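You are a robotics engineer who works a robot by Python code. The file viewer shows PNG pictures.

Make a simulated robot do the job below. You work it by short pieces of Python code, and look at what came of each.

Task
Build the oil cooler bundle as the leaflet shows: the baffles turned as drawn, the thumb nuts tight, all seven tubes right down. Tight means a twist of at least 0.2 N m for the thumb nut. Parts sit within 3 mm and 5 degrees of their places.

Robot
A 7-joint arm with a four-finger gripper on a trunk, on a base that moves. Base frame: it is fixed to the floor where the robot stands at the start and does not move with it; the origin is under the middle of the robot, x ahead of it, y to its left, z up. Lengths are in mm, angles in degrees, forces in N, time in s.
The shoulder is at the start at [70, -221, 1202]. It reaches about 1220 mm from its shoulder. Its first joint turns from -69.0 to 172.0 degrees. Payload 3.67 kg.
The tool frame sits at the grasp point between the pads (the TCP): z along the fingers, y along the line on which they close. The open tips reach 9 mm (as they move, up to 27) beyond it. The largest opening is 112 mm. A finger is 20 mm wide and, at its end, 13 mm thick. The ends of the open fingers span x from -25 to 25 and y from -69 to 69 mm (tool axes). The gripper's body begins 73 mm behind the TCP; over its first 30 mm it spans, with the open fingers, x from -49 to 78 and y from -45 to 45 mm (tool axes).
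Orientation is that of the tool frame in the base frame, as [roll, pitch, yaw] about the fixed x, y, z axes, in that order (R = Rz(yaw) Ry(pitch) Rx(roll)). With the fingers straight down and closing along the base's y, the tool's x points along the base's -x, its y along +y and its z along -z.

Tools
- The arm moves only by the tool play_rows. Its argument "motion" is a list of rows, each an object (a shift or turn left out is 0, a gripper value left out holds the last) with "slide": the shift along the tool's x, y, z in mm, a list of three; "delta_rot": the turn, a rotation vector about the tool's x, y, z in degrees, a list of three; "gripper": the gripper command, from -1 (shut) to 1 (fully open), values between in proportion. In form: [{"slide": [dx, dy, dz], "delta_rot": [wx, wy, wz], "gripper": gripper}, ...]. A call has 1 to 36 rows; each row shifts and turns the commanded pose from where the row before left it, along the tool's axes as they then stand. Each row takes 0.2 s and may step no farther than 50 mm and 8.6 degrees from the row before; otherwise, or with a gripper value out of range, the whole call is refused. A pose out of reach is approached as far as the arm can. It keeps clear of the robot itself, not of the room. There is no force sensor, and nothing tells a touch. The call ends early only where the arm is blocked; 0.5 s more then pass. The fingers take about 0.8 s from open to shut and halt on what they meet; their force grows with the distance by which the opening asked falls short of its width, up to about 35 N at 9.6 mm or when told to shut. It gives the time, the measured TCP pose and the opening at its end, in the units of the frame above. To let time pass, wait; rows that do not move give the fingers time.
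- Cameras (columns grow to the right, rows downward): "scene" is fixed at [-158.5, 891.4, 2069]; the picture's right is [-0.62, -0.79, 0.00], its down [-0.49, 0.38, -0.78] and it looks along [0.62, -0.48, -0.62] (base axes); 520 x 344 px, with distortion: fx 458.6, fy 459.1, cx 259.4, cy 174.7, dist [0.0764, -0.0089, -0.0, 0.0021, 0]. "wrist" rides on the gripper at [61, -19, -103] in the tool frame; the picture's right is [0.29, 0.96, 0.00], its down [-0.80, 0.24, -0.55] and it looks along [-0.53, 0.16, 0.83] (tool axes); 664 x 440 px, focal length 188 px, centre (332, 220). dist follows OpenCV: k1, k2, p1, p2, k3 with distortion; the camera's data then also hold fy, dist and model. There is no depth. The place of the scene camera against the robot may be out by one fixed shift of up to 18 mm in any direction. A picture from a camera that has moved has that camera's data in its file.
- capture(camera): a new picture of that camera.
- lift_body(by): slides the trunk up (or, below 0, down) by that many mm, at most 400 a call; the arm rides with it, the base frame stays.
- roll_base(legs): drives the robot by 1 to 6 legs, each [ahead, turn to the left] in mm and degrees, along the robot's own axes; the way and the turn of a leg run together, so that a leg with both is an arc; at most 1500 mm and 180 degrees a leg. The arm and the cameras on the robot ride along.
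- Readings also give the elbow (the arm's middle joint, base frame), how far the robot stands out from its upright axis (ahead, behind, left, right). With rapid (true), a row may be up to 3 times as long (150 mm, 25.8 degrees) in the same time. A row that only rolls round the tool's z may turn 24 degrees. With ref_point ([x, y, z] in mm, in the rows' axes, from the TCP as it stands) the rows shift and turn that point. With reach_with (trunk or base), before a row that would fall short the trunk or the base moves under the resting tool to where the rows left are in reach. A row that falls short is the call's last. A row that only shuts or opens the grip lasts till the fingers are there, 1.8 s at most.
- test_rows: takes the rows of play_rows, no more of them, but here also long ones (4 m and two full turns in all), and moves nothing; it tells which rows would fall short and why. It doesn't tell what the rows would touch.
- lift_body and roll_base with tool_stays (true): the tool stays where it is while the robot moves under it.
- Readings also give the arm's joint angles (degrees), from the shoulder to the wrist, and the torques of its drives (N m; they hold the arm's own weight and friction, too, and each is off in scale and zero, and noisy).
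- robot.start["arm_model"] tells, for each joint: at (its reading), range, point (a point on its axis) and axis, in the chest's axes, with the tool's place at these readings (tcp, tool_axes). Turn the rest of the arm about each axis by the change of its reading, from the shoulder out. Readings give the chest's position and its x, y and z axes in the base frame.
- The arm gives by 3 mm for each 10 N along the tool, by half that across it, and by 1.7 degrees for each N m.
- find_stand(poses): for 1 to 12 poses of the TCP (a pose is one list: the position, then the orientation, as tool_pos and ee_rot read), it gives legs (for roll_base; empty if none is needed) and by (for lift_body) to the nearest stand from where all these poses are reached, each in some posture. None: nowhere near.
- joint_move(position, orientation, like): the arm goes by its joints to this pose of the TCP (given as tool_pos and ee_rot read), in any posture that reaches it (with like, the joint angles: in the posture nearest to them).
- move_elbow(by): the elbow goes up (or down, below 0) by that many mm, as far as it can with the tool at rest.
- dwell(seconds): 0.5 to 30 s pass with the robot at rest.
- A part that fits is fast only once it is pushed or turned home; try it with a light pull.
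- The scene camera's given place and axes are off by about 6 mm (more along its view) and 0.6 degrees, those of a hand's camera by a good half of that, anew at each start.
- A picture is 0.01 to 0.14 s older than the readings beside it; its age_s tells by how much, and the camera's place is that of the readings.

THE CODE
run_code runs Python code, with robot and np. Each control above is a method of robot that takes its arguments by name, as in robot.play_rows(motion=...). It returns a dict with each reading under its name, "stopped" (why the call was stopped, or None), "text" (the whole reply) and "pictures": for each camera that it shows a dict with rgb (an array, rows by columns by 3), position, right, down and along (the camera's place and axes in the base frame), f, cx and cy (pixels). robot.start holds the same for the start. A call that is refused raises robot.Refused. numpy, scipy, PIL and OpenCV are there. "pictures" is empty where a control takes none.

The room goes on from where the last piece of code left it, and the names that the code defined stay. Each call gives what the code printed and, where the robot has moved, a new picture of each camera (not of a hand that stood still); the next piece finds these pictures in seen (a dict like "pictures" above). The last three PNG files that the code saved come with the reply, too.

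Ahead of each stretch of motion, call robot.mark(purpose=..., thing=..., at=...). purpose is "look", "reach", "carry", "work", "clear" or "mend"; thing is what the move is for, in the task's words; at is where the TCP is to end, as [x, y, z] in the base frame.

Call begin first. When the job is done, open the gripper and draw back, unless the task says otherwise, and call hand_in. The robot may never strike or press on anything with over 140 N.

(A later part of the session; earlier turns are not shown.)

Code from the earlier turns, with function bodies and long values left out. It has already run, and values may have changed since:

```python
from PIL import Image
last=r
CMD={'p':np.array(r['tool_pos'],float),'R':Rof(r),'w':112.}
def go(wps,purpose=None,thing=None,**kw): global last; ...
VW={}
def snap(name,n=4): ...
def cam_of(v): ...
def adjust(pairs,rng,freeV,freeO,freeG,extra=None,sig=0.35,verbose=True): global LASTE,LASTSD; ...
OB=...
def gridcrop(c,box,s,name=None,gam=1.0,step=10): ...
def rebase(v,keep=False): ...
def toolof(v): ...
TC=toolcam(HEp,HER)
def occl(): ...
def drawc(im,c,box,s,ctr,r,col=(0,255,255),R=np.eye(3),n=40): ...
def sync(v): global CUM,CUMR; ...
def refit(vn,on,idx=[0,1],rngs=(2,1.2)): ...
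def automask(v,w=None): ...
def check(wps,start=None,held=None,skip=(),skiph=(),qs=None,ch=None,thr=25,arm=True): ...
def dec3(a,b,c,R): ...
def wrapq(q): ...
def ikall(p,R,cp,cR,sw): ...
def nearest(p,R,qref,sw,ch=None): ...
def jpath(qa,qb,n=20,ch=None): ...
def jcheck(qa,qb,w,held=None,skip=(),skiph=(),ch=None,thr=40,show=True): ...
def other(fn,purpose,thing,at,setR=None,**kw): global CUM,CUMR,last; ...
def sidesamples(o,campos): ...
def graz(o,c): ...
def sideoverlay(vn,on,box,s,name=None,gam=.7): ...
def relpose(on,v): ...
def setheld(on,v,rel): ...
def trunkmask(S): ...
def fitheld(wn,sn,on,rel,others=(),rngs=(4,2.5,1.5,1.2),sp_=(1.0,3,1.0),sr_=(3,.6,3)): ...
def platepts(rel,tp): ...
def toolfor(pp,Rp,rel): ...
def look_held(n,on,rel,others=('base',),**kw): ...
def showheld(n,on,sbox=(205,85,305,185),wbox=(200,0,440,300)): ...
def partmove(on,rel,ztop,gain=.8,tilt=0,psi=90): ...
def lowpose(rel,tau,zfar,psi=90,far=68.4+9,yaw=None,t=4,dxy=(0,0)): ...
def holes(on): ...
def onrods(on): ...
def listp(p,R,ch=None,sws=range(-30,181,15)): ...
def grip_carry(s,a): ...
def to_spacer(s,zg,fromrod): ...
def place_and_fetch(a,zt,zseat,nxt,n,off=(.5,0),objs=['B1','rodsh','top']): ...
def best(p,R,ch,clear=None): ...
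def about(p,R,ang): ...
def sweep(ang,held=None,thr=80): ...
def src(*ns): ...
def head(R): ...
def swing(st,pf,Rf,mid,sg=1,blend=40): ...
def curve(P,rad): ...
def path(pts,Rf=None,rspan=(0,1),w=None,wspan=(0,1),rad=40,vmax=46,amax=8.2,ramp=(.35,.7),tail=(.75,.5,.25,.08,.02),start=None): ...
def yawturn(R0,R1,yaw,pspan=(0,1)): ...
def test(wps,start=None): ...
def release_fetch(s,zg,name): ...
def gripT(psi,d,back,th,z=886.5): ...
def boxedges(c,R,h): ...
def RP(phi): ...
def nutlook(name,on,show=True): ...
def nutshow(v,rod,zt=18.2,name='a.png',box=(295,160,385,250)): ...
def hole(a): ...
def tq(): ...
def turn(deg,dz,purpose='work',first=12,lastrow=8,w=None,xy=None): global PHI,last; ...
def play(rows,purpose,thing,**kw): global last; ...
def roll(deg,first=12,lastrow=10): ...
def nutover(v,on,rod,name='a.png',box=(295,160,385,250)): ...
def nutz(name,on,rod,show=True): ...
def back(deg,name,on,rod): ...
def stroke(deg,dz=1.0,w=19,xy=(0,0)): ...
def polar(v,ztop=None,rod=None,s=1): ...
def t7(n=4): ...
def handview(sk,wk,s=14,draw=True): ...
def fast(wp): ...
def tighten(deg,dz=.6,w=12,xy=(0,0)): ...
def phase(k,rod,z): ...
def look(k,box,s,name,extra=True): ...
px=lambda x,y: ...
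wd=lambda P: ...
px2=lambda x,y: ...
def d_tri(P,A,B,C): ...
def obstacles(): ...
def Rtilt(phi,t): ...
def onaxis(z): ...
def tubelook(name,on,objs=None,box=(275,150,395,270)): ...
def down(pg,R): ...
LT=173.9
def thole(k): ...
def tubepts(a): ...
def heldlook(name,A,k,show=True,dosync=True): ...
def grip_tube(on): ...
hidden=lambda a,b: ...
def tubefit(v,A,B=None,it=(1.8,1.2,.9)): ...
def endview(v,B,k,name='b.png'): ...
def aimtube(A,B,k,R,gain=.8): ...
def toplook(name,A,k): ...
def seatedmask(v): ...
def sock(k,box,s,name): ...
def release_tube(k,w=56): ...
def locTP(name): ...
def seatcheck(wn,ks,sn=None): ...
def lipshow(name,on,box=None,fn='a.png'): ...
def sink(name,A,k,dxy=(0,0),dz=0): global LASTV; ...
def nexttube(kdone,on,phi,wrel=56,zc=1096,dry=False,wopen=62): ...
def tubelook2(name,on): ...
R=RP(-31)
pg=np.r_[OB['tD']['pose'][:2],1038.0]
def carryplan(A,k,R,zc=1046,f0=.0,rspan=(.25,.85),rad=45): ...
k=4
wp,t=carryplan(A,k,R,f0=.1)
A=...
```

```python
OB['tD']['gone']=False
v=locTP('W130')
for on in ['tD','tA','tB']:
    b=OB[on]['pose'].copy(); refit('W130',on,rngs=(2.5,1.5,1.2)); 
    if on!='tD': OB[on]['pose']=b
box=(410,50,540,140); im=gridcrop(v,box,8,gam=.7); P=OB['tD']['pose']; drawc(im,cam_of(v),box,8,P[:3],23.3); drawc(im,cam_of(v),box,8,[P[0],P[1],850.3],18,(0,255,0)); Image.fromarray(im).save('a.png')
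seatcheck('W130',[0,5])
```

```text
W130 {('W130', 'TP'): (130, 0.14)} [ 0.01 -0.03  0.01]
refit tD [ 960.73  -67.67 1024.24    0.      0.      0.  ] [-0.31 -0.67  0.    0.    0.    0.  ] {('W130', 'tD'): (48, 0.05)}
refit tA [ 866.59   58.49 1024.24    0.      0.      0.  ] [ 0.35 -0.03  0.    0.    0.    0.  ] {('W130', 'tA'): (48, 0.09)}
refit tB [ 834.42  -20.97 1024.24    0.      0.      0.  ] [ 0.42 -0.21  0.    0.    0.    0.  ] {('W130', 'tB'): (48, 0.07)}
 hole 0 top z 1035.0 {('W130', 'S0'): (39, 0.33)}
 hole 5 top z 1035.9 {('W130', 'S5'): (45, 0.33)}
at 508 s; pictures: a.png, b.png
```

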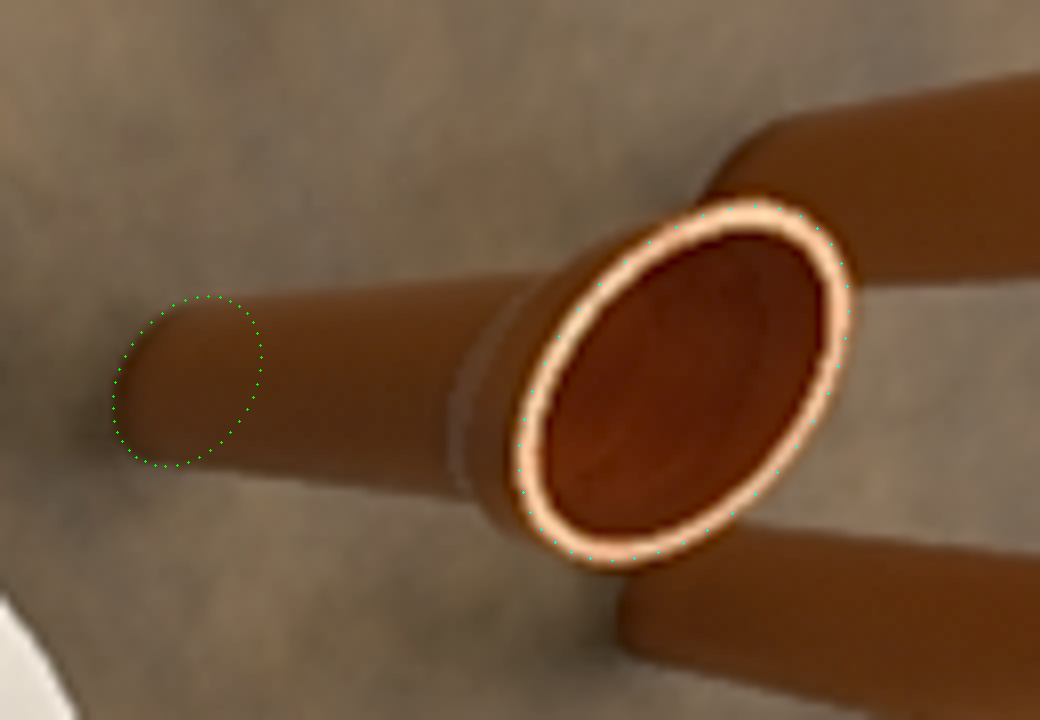

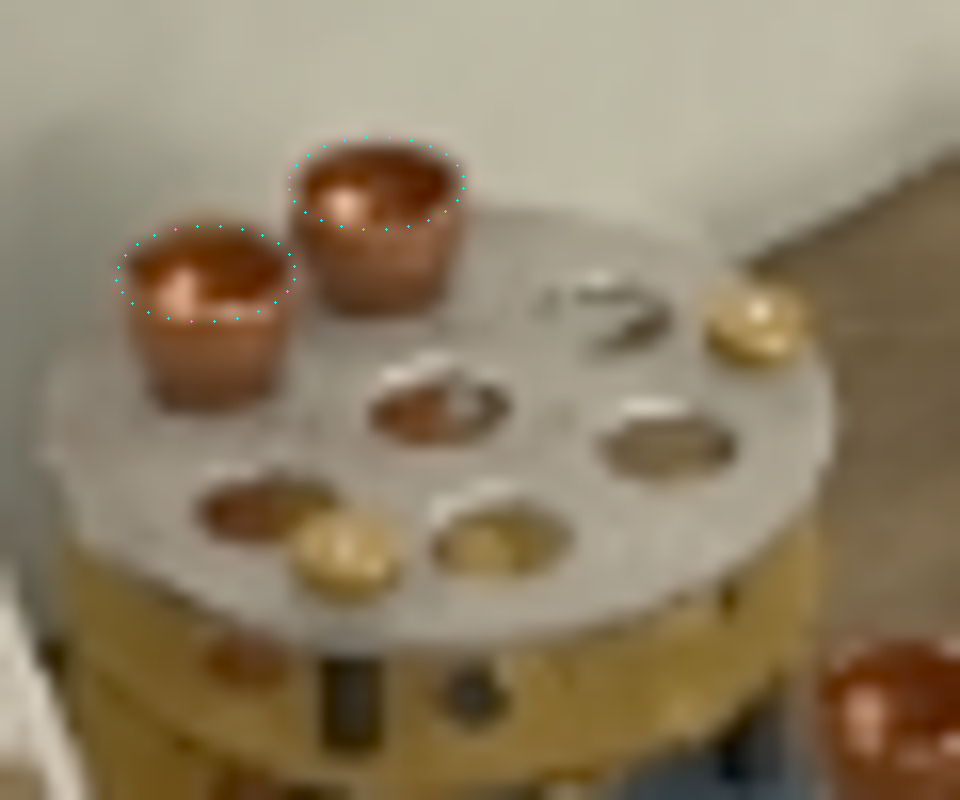

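```python
P=OB['tD']['pose'][:2]; pg=np.r_[P,1038.0]
wp=path([np.r_[P,1105],np.r_[P,1062]],R,rad=35,tail=(.7,.45))+[dict(p=np.r_[P,z]) for z in(1052,1044,1040,1038.4,1038)]
check(wp,thr=20)
go(wp,'mend','tube')
a=tubelook2('W131','tD')
```

```text
13 rows; near: {('hand', 'tD'): (8.1, 9)}
  q min [138.96  -9.31 -14.3   93.6   17.06 -48.92 -45.44   0.  ] max [145.56  -4.77  -3.24 121.03  24.11 -20.16 -44.68   0.  ] end [138.96  -7.92  -3.24 120.46  24.11 -20.16 -45.44   0.  ] elbow [ 763.87  -56.   1698.6 ]
t 510.9 pos [959.8, -67.3, 1039.7] rot [-179.9, -0.1, -142.3] w 62.1 | err [-0.93  0.37  1.7 ] [-0.14  0.02  0.  ] | stopped None
   q [139.1, -8.3, -3.3, 120.5, 24.7, -20.4, -45.8] tq [36.37, 1.23, -3.59, -9.8, 0.09, -0.03, -0.15] elbow [762.2, -53.6, 1701.3] chest [305.4, -0.6, 1334.5]
fits [(38, 0.1, [-0.0, 0.2]), (37, 0.1, [-0.1, 0.2]), (37, 0.11, [-0.1, 0.2]), (38, 0.12, [-0.1, 0.2]), (44, 0.38, [-0.5, -0.1]), (37, 0.36, [-0.6, 0.0])] tool [ 960.18  -66.92 1039.28]
  tube in tool [-0.08 -0.72 15.05]
at 511 s; pictures: scene, wrist, a.png
```

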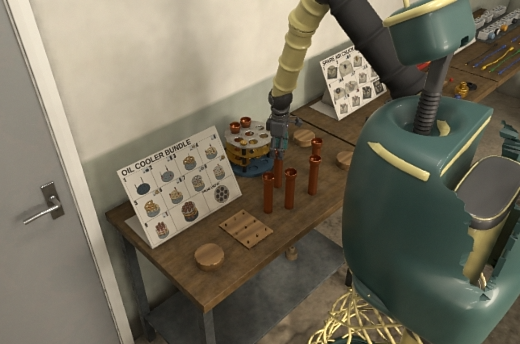

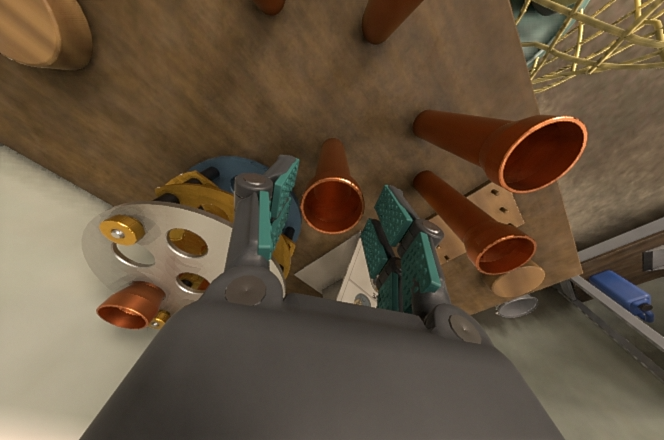

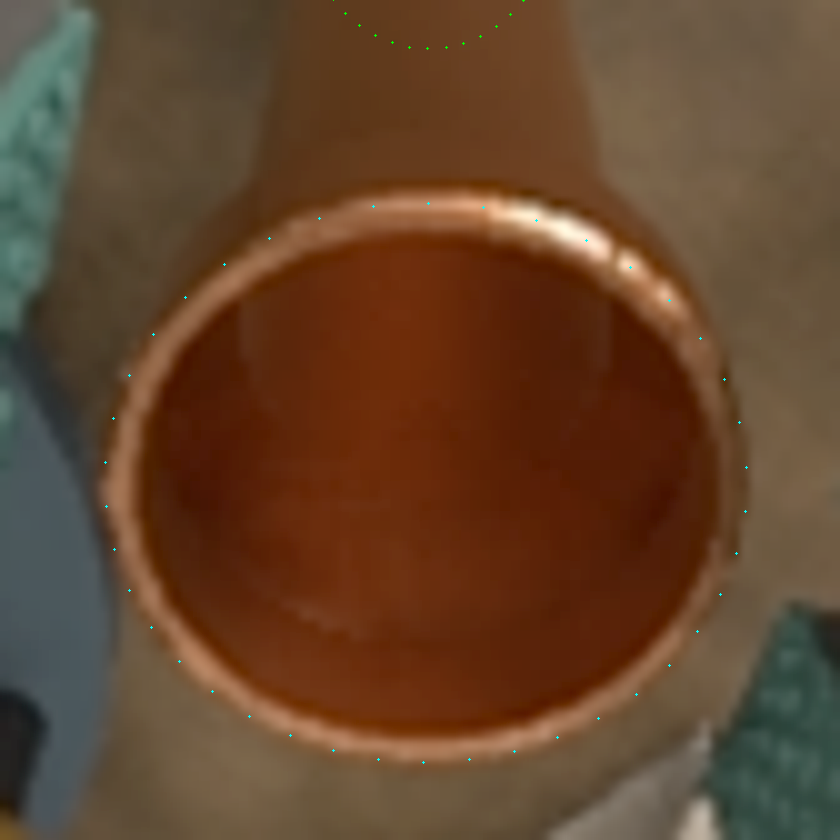

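```python
def pickcarry(name,on,a,k,R,**kw):
    A=np.array([a[0]*.5,0,a[2]]); z1=last['tool_pos'][2]
    grip_tube(on); A[2]+=last['tool_pos'][2]-z1
    wp,t=carryplan(A,k,R,**kw); assert all(w_['w']==32 for w_ in wp) and 'every row' in t['text']
    go(wp,'carry','tube'); assert 42<last['width']<49 and not last['stopped']
    A,B=heldlook(name,A,k); endview(VW[name],B,k); print(A,B); return A,B
k=4; A,B=pickcarry('W132','tD',a,k,R,f0=.1)
```

```text
t 512.4 pos [960.2, -67.7, 1039.2] rot [180.0, -0.1, -142.3] w 45.3 | err [ 0.02 -0.78 -0.08] [-0.03  0.07 -0.  ] | stopped None
   q [139.0, -8.2, -3.3, 120.5, 24.6, -20.4, -45.8] tq [35.91, 1.42, -2.21, -8.68, 0.11, -0.26, -0.26] elbow [761.2, -54.4, 1698.3] chest [305.5, -0.7, 1334.5]
15 rows; near: {('held', 'bench'): (3.8, 0), ('held', 'N240'): (14.1, 14), ('held', 'rod240'): (24.7, 12), ('held', 'S5'): (20.7, 11), ('held', 'TP'): (11.5, 14)}
  q min [139.1  -11.3  -14.66  91.03  16.19 -51.97 -45.68   0.  ] max [154.49  -4.18  -3.42 120.87  24.53 -21.08 -43.45   0.  ] end [139.1   -4.18 -14.48  91.34  16.35 -50.39 -44.42   0.  ] elbow [ 772.99  -95.81 1703.95]
15 every row is in reach
t 515.9 pos [1163.9, -131.3, 1201.2] rot [179.7, -0.1, -142.3] w 45.3 | err [ 0.3   0.14 -2.25] [ 0.18  0.26 -0.  ] | stopped None
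   q [138.9, -4.1, -14.5, 91.1, 16.5, -50.7, -44.5] tq [45.17, -0.61, -4.9, -21.52, 0.05, 0.01, -0.18] elbow [775.5, -95.4, 1701.6] chest [305.7, -0.9, 1334.7]
W132 {('W132', 'TP'): (99, 0.16)} tool [1164.16 -132.06 1201.48] [ 179.65   -0.12 -142.33] -cmd [ 0.56 -0.62 -1.96]
refit th [1164.24 -132.11 1186.94    0.      0.      0.  ] [ 0.13 -0.12  0.    0.    0.    0.  ] {('W132', 'th'): (31, 0.18)}
  bottom in tool [ -0.81  -0.99 188.45] r 17.74 pts 32 rms 0.15
  top in tool [-0.07 -0.17 14.55] | to hole: bottom [-0.75  0.25] z 1013.0 top [-0.61  0.69]
[-0.07 -0.17 14.55] [ -0.81  -0.99 188.45]
at 516 s; pictures: scene, wrist, a.png, b.png
```

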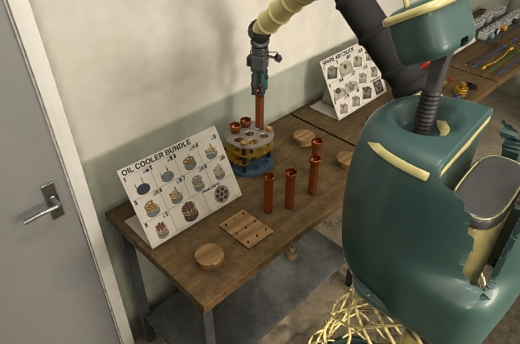

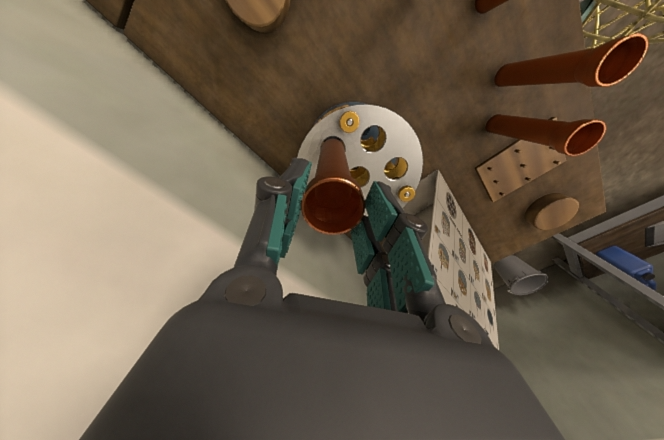

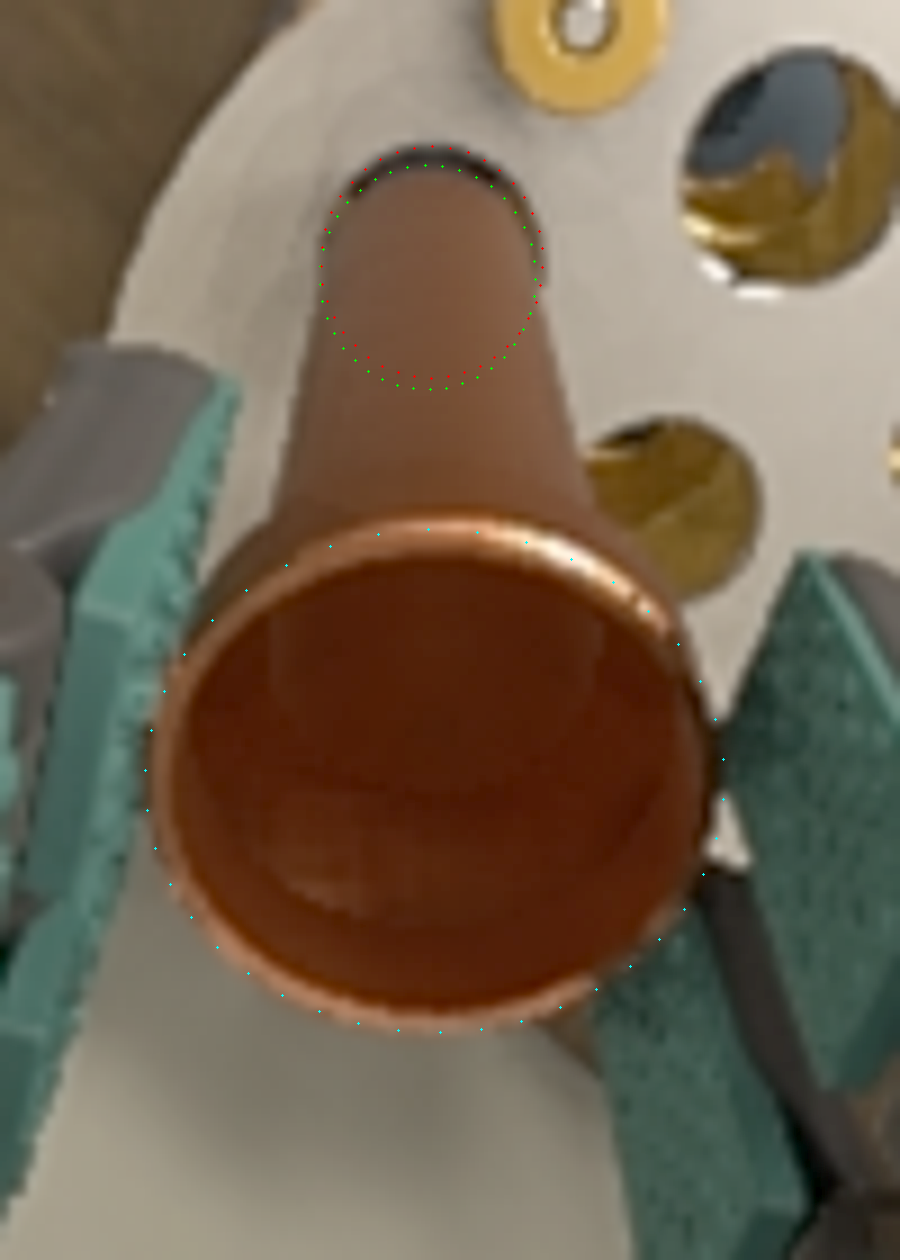

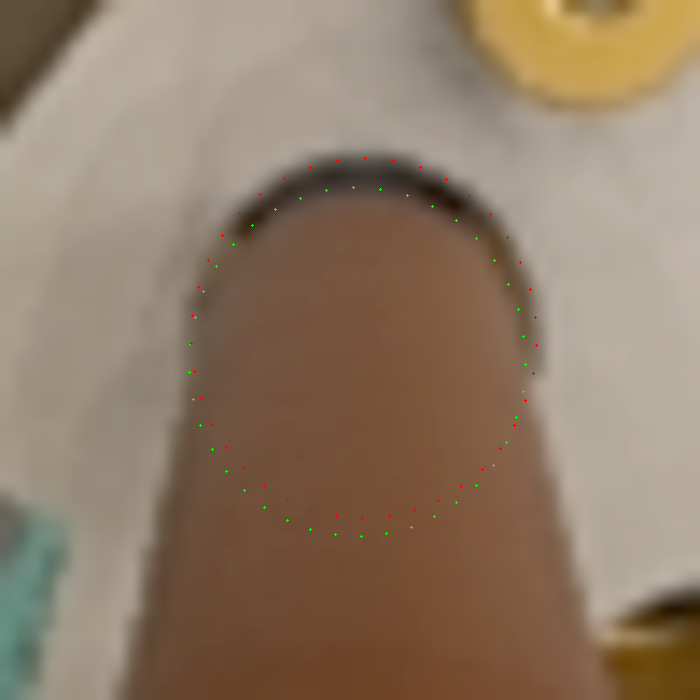

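```python
def enter(name,A,B,k,R,gain=.7):
    z0=A[2]+LT; q_=aimtube(A,B,k,R,gain=gain); print('corr',q_-CMD['p'][:2])
    go([dict(p=[*q_,1007.5+z0],R=R,n=2),dict(p=[*q_,994+z0],v=3.4)],'carry','tube')
    v=toplook(name,A,k); p,R_=toolof(v); A2=R_.T@(OB['th']['pose'][:3]-p); off=thole(k)-OB['th']['pose'][:2]
    box=(285,120,385,260); im=gridcrop(v,box,7,gam=.7); drawc(im,TC,box,7,A,23.3); drawc(im,cam_of(v),box,7,[*thole(k),1003.5],19,(255,0,0)); Image.fromarray(im).save('a.png')
    dz=p[2]-CMD['p'][2]; ok=dz<2.2 and np.linalg.norm(A2-A)<1.0 and np.linalg.norm(off)<2.5
    return ok,off,dz
ok,off,dz=enter('W133',A,B,k,R); print(ok,off,dz)
if ok: v=sink('W134',A,k,off*.7,-np.clip(dz,-1.5,1.5))
```

```text
corr [-1.01  0.62]
t 517.5 pos [1163.7, -129.4, 1182.8] rot [-179.9, -0.1, -142.2] w 45.3 | err [0.56 2.05 0.35] [-0.14  0.02  0.1 ] | stopped None
   q [137.9, -4.1, -14.2, 91.9, 16.6, -48.5, -44.5] tq [44.68, -0.41, -5.26, -20.21, 0.04, -0.07, -0.23] elbow [778.8, -94.1, 1696.7] chest [305.7, -0.6, 1334.7]
W133 {('W133', 'TP'): (94, 0.12)} tool [1163.03 -130.42 1183.  ] [-179.81   -0.09 -142.27] -cmd [-0.11  1.03  0.55]
refit th [1163.22 -130.61 1168.45    0.      0.      0.  ] [ 0.02 -0.05  0.    0.    0.    0.  ] {('W133', 'th'): (32, 0.14)}
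  top in tool [-0.06 -0.22 14.55] top z 1168.4 to hole [ 0.41 -0.8 ]
True [ 0.41 -0.8 ] 0.5493949237325069
15 rows; near: {('hand', 'N240'): (4.9, 14)}
t 520.6 pos [1164.4, -131.8, 1051.8] rot [-179.9, 0.0, -142.4] w 45.3 | err [0.97 0.21 5.4 ] [-0.08 -0.06 -0.1 ] | stopped None
   q [128.0, -2.1, -12.2, 91.7, 17.5, -38.5, -45.2] tq [40.92, -0.6, -3.4, -13.95, -0.12, 0.44, -0.23] elbow [839.9, -101.7, 1628.9] chest [306.0, -0.9, 1334.7]
W134 {('W134', 'TP'): (64, 0.16)} tool [1164.16 -131.66 1051.21] [-179.95   -0.13 -142.4 ] -cmd [0.74 0.35 4.82]
refit th [1164.31 -131.8  1036.67    0.      0.      0.  ] [ 0.01 -0.02  0.    0.    0.    0.  ] {('W134', 'th'): (33, 0.13)}
  top in tool [-0.07 -0.19 14.55] top z 1036.7 to hole [-0.69  0.39]
at 521 s; pictures: scene, wrist, a.png
```

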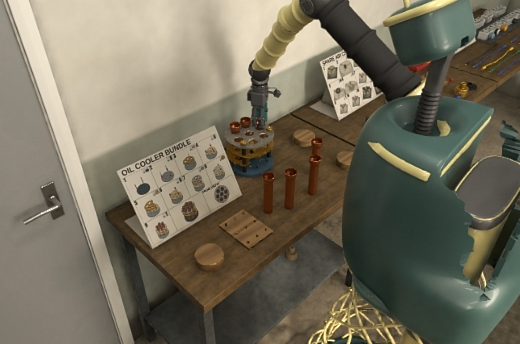

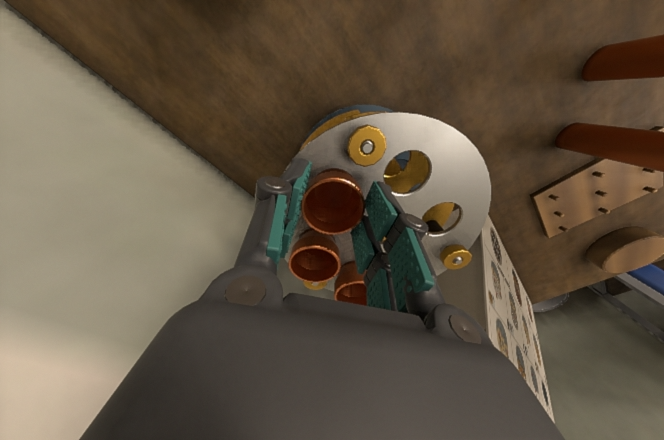

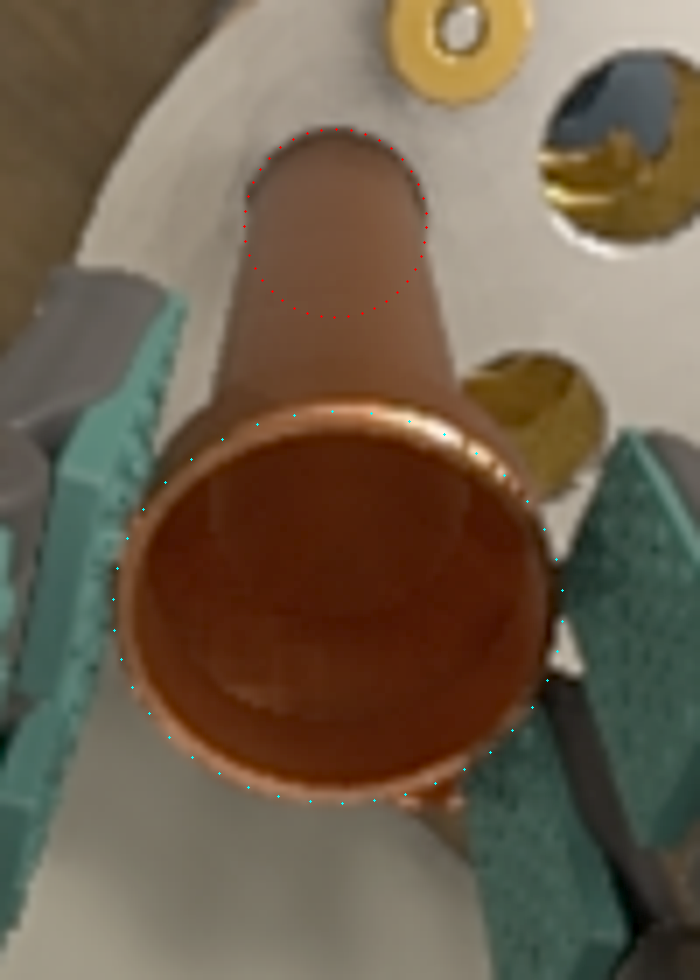

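```python
nexttube(4,'tA',10,wrel=55,dry=True)
```

```text
15 rows; near: {('hand', 'N240'): (15.0, 0), ('hand', 'Sx'): (4.2, 0), ('hand', 'tA'): (19.9, 14)}
  q min [128.57 -23.   -12.47  92.04  17.32 -40.64 -45.28   0.  ] max [150.6   -2.1    8.11 126.5   40.86 -22.52  -2.77   0.  ] end [147.93 -22.64   8.11 126.35  40.44 -22.52  -3.21   0.  ] elbow [ 655.39   58.76 1720.75]
18 every row is in reach
at 521 s; pictures: scene, wrist
```

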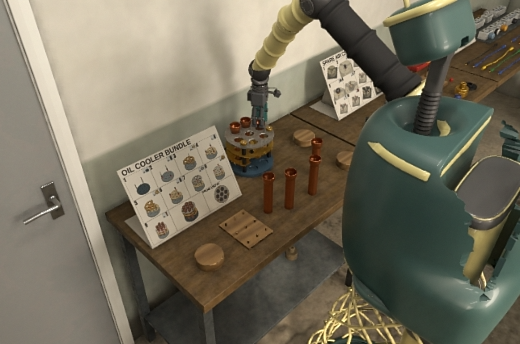

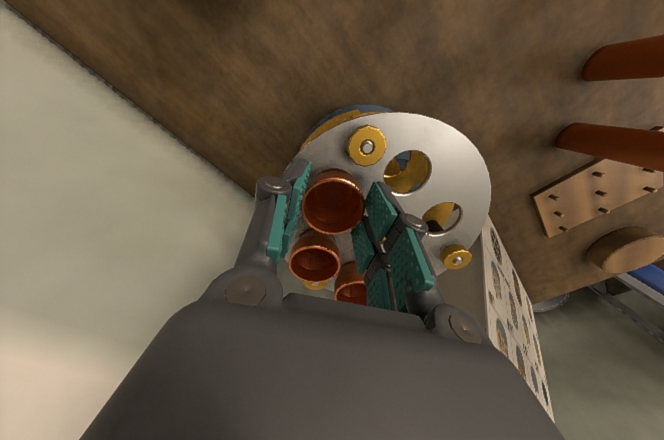

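```python
nexttube(4,'tA',10,wrel=55)
a=tubelook2('W135','tA')
```

```text
t 521.3 pos [1164.4, -132.0, 1051.8] rot [-179.5, 0.1, -142.4] w 55.4 | err [0.97 0.01 1.39] [-0.33 -0.38 -0.1 ] | stopped None
   q [128.1, -2.3, -12.3, 92.0, 17.5, -38.0, -45.1] tq [45.33, -2.32, -4.61, -15.91, 0.0, 0.14, -0.21] elbow [835.0, -99.0, 1625.1] chest [306.3, -1.0, 1334.5]
t 525.9 pos [867.9, 57.8, 1065.8] rot [-180.0, 0.3, 176.9] w 61.1 | err [ 1.66 -0.71 -0.7 ] [-0.02 -0.3   0.2 ] | stopped None
   q [145.0, -9.1, 15.6, 126.4, -6.2, -17.5, 39.1] tq [33.36, 5.14, 0.63, -11.27, 0.0, -0.18, -0.32] elbow [719.6, -45.2, 1734.8] chest [306.4, -0.8, 1334.3]
fits [(38, 0.09, [1.1, -0.1]), (42, 0.12, [1.0, -0.1]), (42, 0.13, [1.0, -0.1]), (43, 0.14, [1.0, -0.1]), (43, 0.15, [1.0, -0.1]), (47, 0.2, [0.9, -0.1])] tool [ 867.31   57.62 1065.75]
  tube in tool [ 0.26  0.77 41.51]
at 526 s; pictures: scene, wrist, a.png
```

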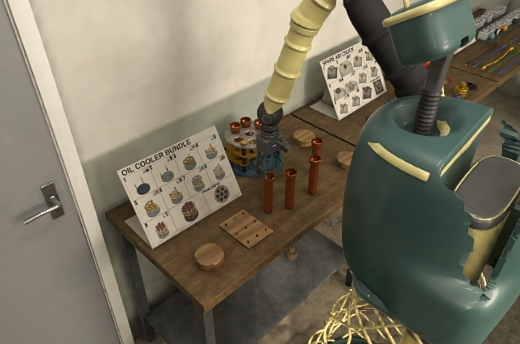

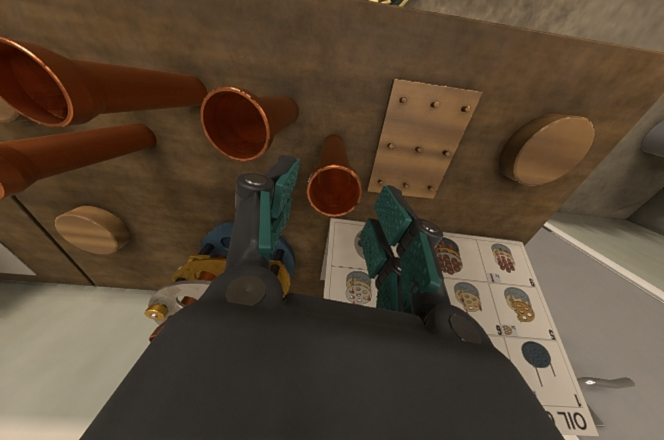

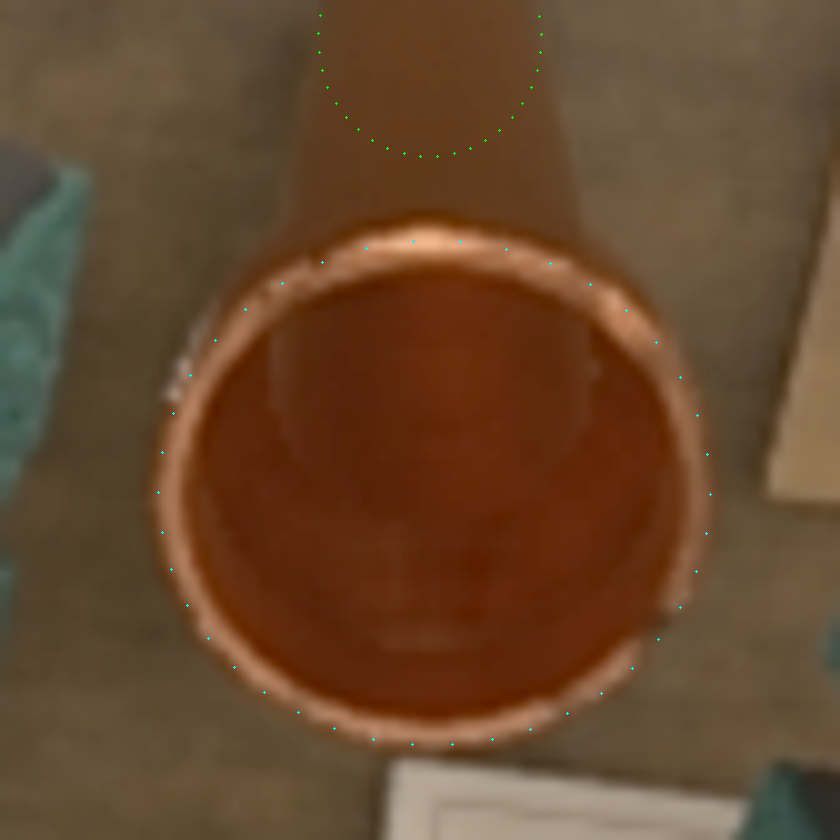

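```python
R=RP(10); pg=np.r_[OB['tA']['pose'][:2],1038.0]
down(pg,R)
a=tubelook2('W136','tA')
k=1; R=RP(18); OB['tA']['gone']=True; carryplan(np.array([0,0,a[2]]),k,R,f0=.15); OB['tA']['gone']=False
```

```text
6 rows; near: {('hand', 'tA'): (8.1, 4), ('hand', 'tB'): (13.7, 2)}
t 527.4 pos [865.3, 58.7, 1038.5] rot [-179.6, 0.0, 176.6] w 61.1 | err [-2.    0.31  0.5 ] [-0.4   0.02 -0.1 ] | stopped None
   q [142.0, -10.3, 14.9, 125.9, -5.9, -15.2, 39.4] tq [32.98, 5.56, 1.27, -9.73, 0.03, 0.02, -0.4] elbow [735.1, -30.4, 1714.4] chest [305.5, -1.6, 1334.3]
fits [(32, 0.08, [-0.8, 0.4]), (39, 0.15, [-1.0, 0.4]), (35, 0.12, [-0.7, 0.5]), (33, 0.11, [-0.7, 0.5]), (31, 0.19, [-1.1, 0.2]), (30, 0.19, [-1.8, -0.1])] tool [ 865.27   58.4  1038.58]
  tube in tool [-1.2   0.6  14.34]
16 rows; near: {('hand', 'tB'): (13.4, 0), ('held', 'bench'): (3.4, 0), ('held', 'N120'): (13.7, 14), ('held', 'rod120'): (23.3, 12), ('held', 'S0'): (20.9, 12), ('held', 'TP'): (11.5, 15)}
  q min [139.6  -10.1    6.72  90.06  -8.29 -51.34  32.35   0.  ] max [157.58   2.67  16.33 126.26  -5.44 -16.1   39.41   0.  ] end [139.6    2.6    6.72  90.38  -8.29 -49.86  32.41   0.  ] elbow [ 781.05 -144.14 1706.56]
16 every row is in reach
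at 527 s; pictures: scene, wrist, a.png
```

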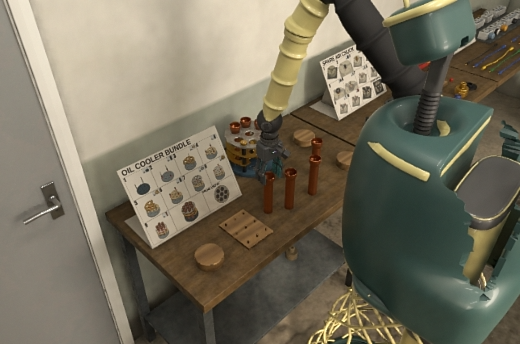

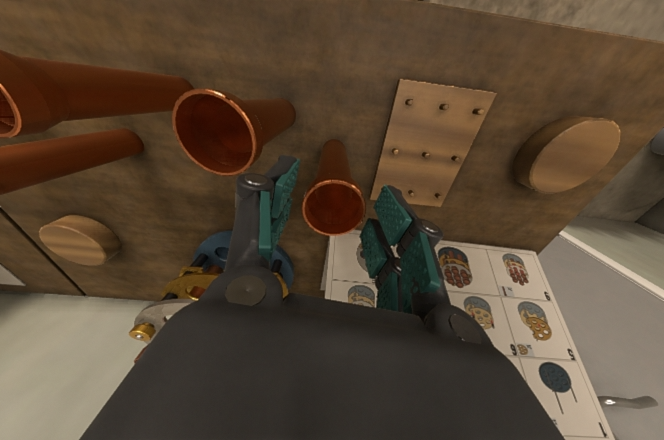

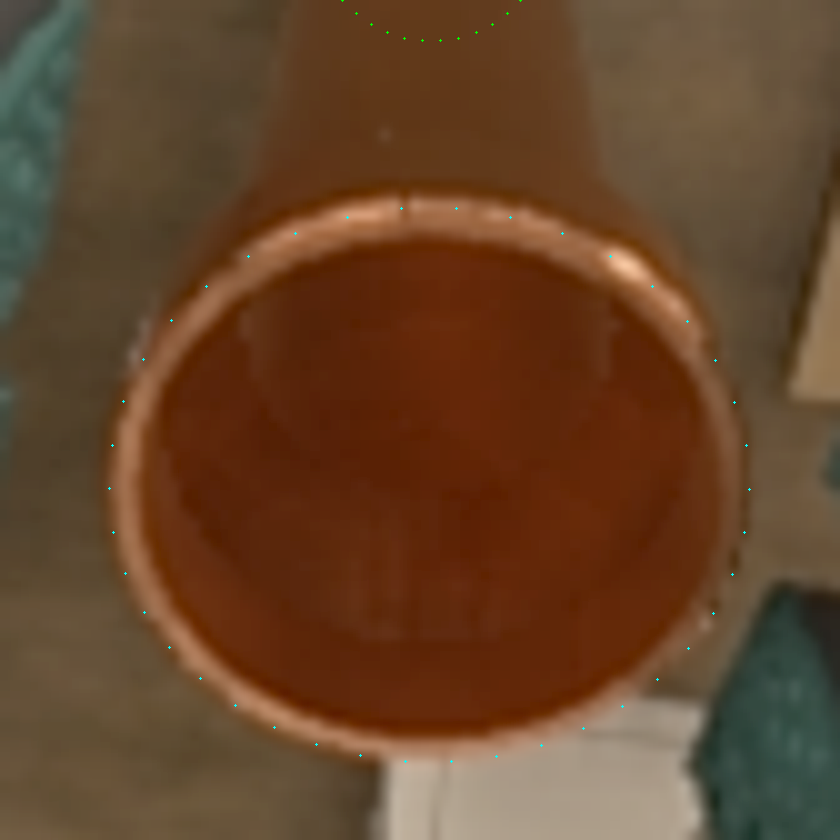

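```python
A,B=pickcarry('W137','tA',a,k,R,f0=.15)
```

```text
t 529.2 pos [865.7, 58.9, 1038.1] rot [-179.7, -0.1, 176.6] w 45.7 | err [ 0.43  0.5  -0.48] [ 0.08  0.08 -0.02] | stopped None
   q [141.9, -10.1, 14.9, 125.8, -5.9, -15.3, 39.3] tq [34.45, 4.84, 1.27, -7.99, 0.12, 0.0, -0.32] elbow [736.5, -31.2, 1713.7] chest [305.5, -1.6, 1334.3]
16 rows; near: {('hand', 'tB'): (28.4, 0), ('held', 'bench'): (3.7, 0), ('held', 'N120'): (13.7, 14), ('held', 'rod120'): (23.3, 12), ('held', 'S0'): (20.9, 12), ('held', 'TP'): (11.5, 15)}
  q min [139.62 -10.1    6.71  90.17  -8.27 -51.26  32.36   0.  ] max [157.55   2.65  16.32 126.26  -5.42 -16.09  39.39   0.  ] end [139.62   2.58   6.71  90.49  -8.27 -49.77  32.42   0.  ] elbow [ 780.83 -143.95 1706.74]
16 every row is in reach
t 532.7 pos [1149.8, -8.4, 1201.2] rot [179.7, 0.0, 169.0] w 45.7 | err [ 3.4   0.02 -1.64] [ 0.29 -0.06  0.3 ] | stopped None
   q [139.4, 3.1, 7.1, 90.2, -8.9, -49.8, 32.5] tq [45.33, -1.44, 3.21, -21.41, 0.0, 0.11, -0.19] elbow [781.1, -146.4, 1701.5] chest [305.7, -1.6, 1334.4]
W137 {('W137', 'TP'): (139, 0.19)} tool [1149.15   -8.04 1201.68] [179.79  -0.04 169.01] -cmd [ 2.75  0.38 -1.16]
refit th [1149.54   -8.16 1187.74    0.      0.      0.  ] [-0.2  -0.06  0.    0.    0.    0.  ] {('W137', 'th'): (35, 0.18)}
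  bottom in tool [ -1.66   0.45 187.84] r 17.85 pts 33 rms 0.13
  top in tool [-0.42 -0.1  13.94] | to hole: bottom [-3.87 -1.32] z 1013.8 top [-2.55 -0.38]
[-0.42 -0.1  13.94] [ -1.66   0.45 187.84]
at 533 s; pictures: scene, wrist, a.png, b.png
```

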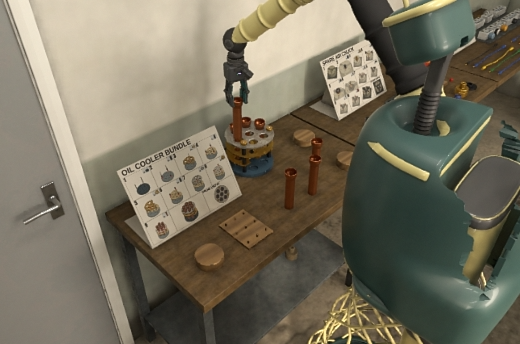

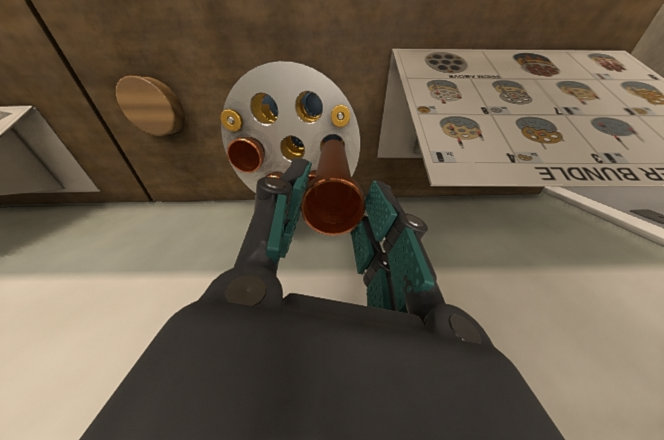

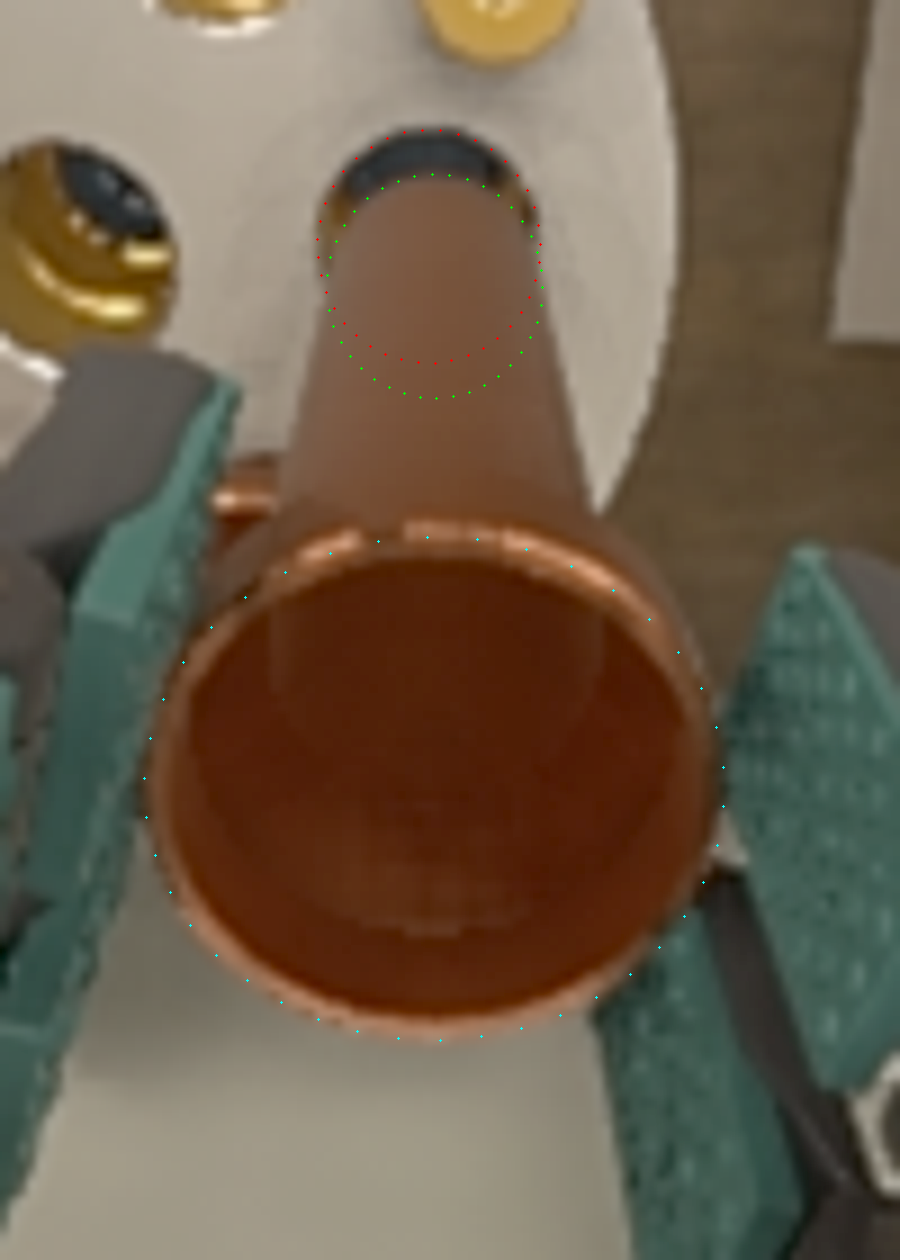

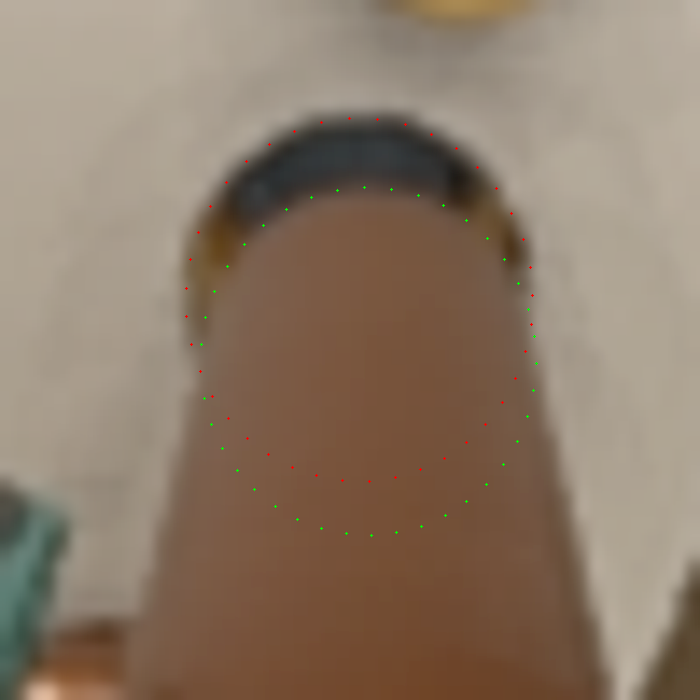

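```python
ok,off,dz=enter('W138',A,B,k,R,gain=.7); print(ok,off,dz)
if ok: v=sink('W139',A,k,off*.7,-np.clip(dz,-1.5,1.5)+1)
```

```text
corr [-2.44 -0.37]
t 534.2 pos [1147.3, -11.2, 1181.2] rot [179.7, -0.2, 168.5] w 45.7 | err [ 0.58 -2.79 -0.64] [ 0.33  0.14 -0.2 ] | stopped None
   q [138.4, 3.1, 6.8, 91.2, -8.8, -47.9, 32.8] tq [45.2, -0.64, 4.07, -22.36, 0.07, -0.02, -0.2] elbow [790.0, -145.5, 1699.2] chest [305.9, -1.7, 1334.4]
W138 {('W138', 'TP'): (131, 0.18)} tool [1146.26  -10.47 1181.87] [179.73  -0.24 168.51] -cmd [-0.45 -2.06  0.03]
refit th [1146.52  -10.57 1167.93    0.      0.      0.  ] [-0.08 -0.01  0.    0.    0.    0.  ] {('W138', 'th'): (32, 0.14)}
  top in tool [-0.34 -0.12 13.94] top z 1167.9 to hole [0.47 2.04]
True [0.47 2.04] 0.03054762357510299
15 rows; near: {('hand', 'S0'): (11.9, 10), ('hand', 'N120'): (9.5, 14)}
t 537.3 pos [1146.5, -6.9, 1050.0] rot [179.9, 0.1, 168.5] w 45.7 | err [-0.54  0.08  2.69] [ 0.08 -0.12 -0.2 ] | stopped None
   q [128.5, 2.1, 6.2, 91.2, -10.1, -37.9, 34.1] tq [40.91, 0.12, 3.5, -13.2, 0.28, -0.07, -0.3] elbow [845.4, -123.9, 1626.0] chest [306.2, 0.1, 1332.3]
W139 {('W139', 'TP'): (89, 0.25)} tool [1145.83   -7.52 1050.39] [179.97   0.01 168.52] -cmd [-1.22 -0.54  3.08]
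refit th [1146.15   -7.66 1036.45    0.      0.      0.  ] [-0.07  0.04  0.    0.    0.    0.  ] {('W139', 'th'): (32, 0.11)}
  top in tool [-0.34 -0.07 13.94] top z 1036.5 to hole [ 0.84 -0.88]
at 537 s; pictures: scene, wrist, a.png
```

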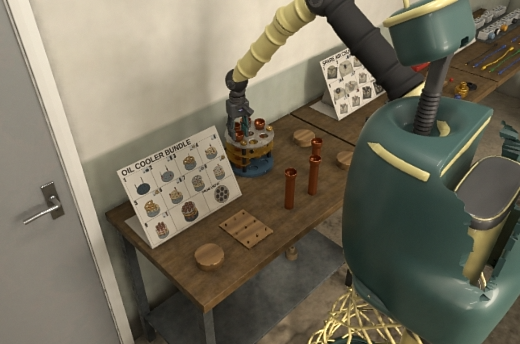

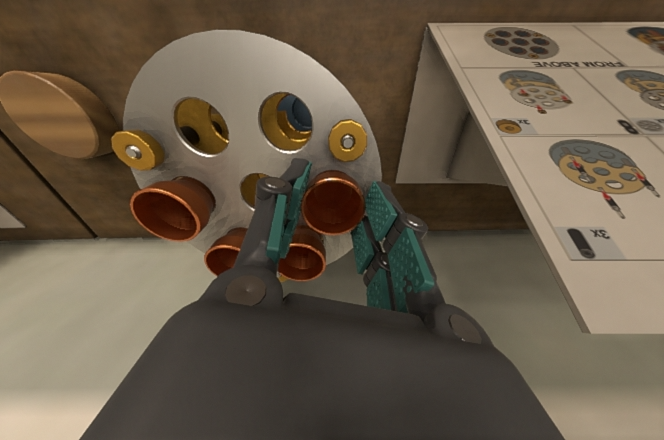

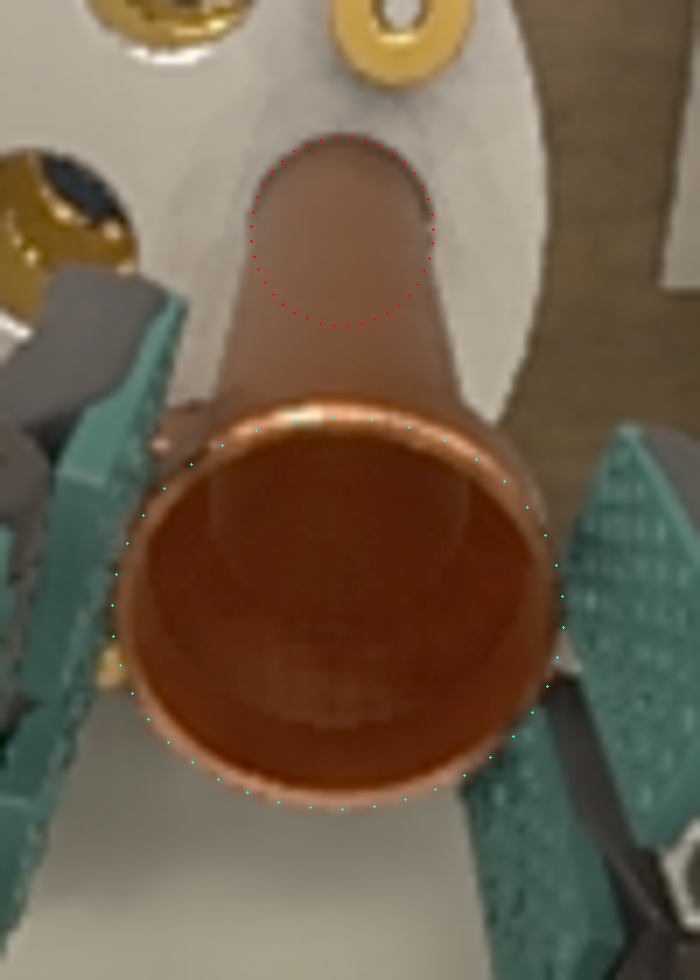

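```python
seatcheck('W139',[4])
nexttube(1,'tB',-20,wrel=55,dry=True)
```

```text
hole 4 top z 1036.5 {('W139', 'S4'): (42, 0.4)}
14 rows; near: {('hand', 'N120'): (19.7, 0), ('hand', 'S0'): (14.6, 0), ('hand', 'Sx'): (3.1, 0), ('hand', 'tB'): (19.9, 13)}
  q min [128.91  -1.24   6.31  91.09 -24.74 -40.27  19.16   0.  ] max [149.34   3.45  12.77 135.07 -10.09 -13.39  33.81   0.  ] end [146.71  -1.24  12.05 134.92 -24.74 -13.39  20.51   0.  ] elbow [ 725.34 -115.63 1747.25]
17 every row is in reach
at 537 s; pictures: scene, wrist, b.png
```

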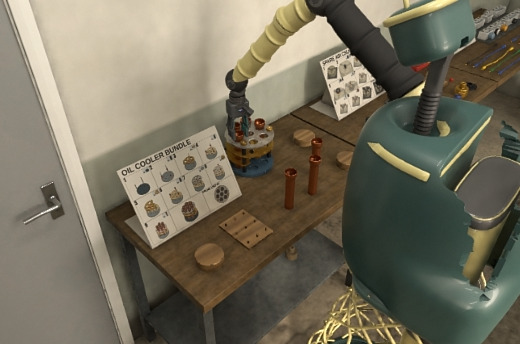

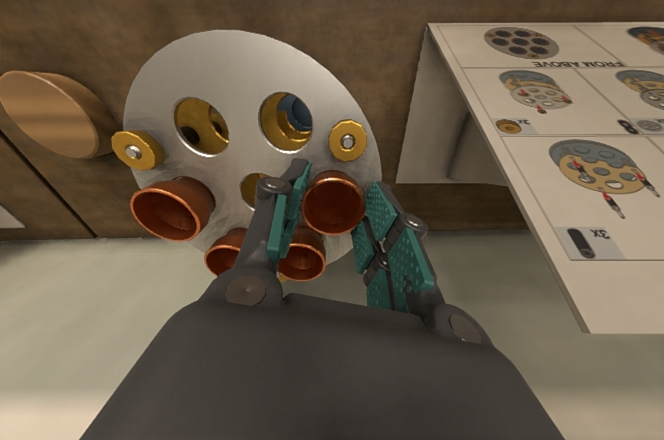

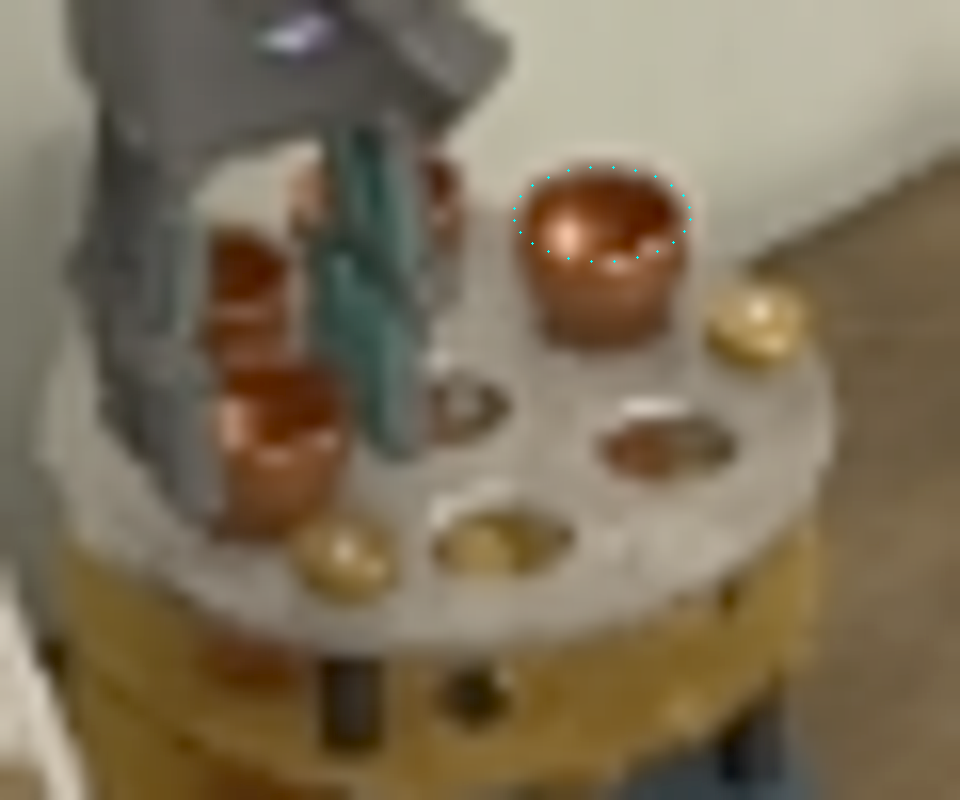

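```python
nexttube(1,'tB',-20,wrel=55)
a=tubelook2('W140','tB')
```

```text
t 538.0 pos [1146.0, -7.6, 1049.4] rot [179.9, 0.1, 168.5] w 55.2 | err [-1.04 -0.62 -0.19] [ 0.08 -0.12 -0.2 ] | stopped None
   q [128.4, 2.1, 6.2, 91.2, -10.1, -37.8, 34.1] tq [47.04, 0.2, 3.65, -15.74, 0.12, 0.05, -0.28] elbow [845.0, -125.3, 1628.6] chest [306.3, 0.1, 1332.1]
t 541.2 pos [834.1, -20.6, 1066.8] rot [179.9, 0.1, -153.7] w 62.1 | err [0.1  0.16 0.3 ] [ 0.13 -0.04 -0.4 ] | stopped None
   q [146.7, -1.6, 12.0, 134.9, -23.4, -13.2, 19.7] tq [30.68, 2.19, 2.75, -7.06, 0.05, -0.1, -0.29] elbow [722.7, -117.8, 1749.6] chest [306.3, 0.6, 1332.8]
fits [(47, 0.2, [0.8, 0.1]), (46, 0.2, [0.8, 0.0]), (30, 0.08, [1.0, 0.4]), (43, 0.18, [0.9, 0.2]), (43, 0.18, [0.9, 0.1]), (42, 0.18, [0.9, 0.1])] tool [ 833.39  -20.5  1067.3 ]
  tube in tool [-1.16 -0.92 43.06]
at 541 s; pictures: scene, wrist, a.png
```

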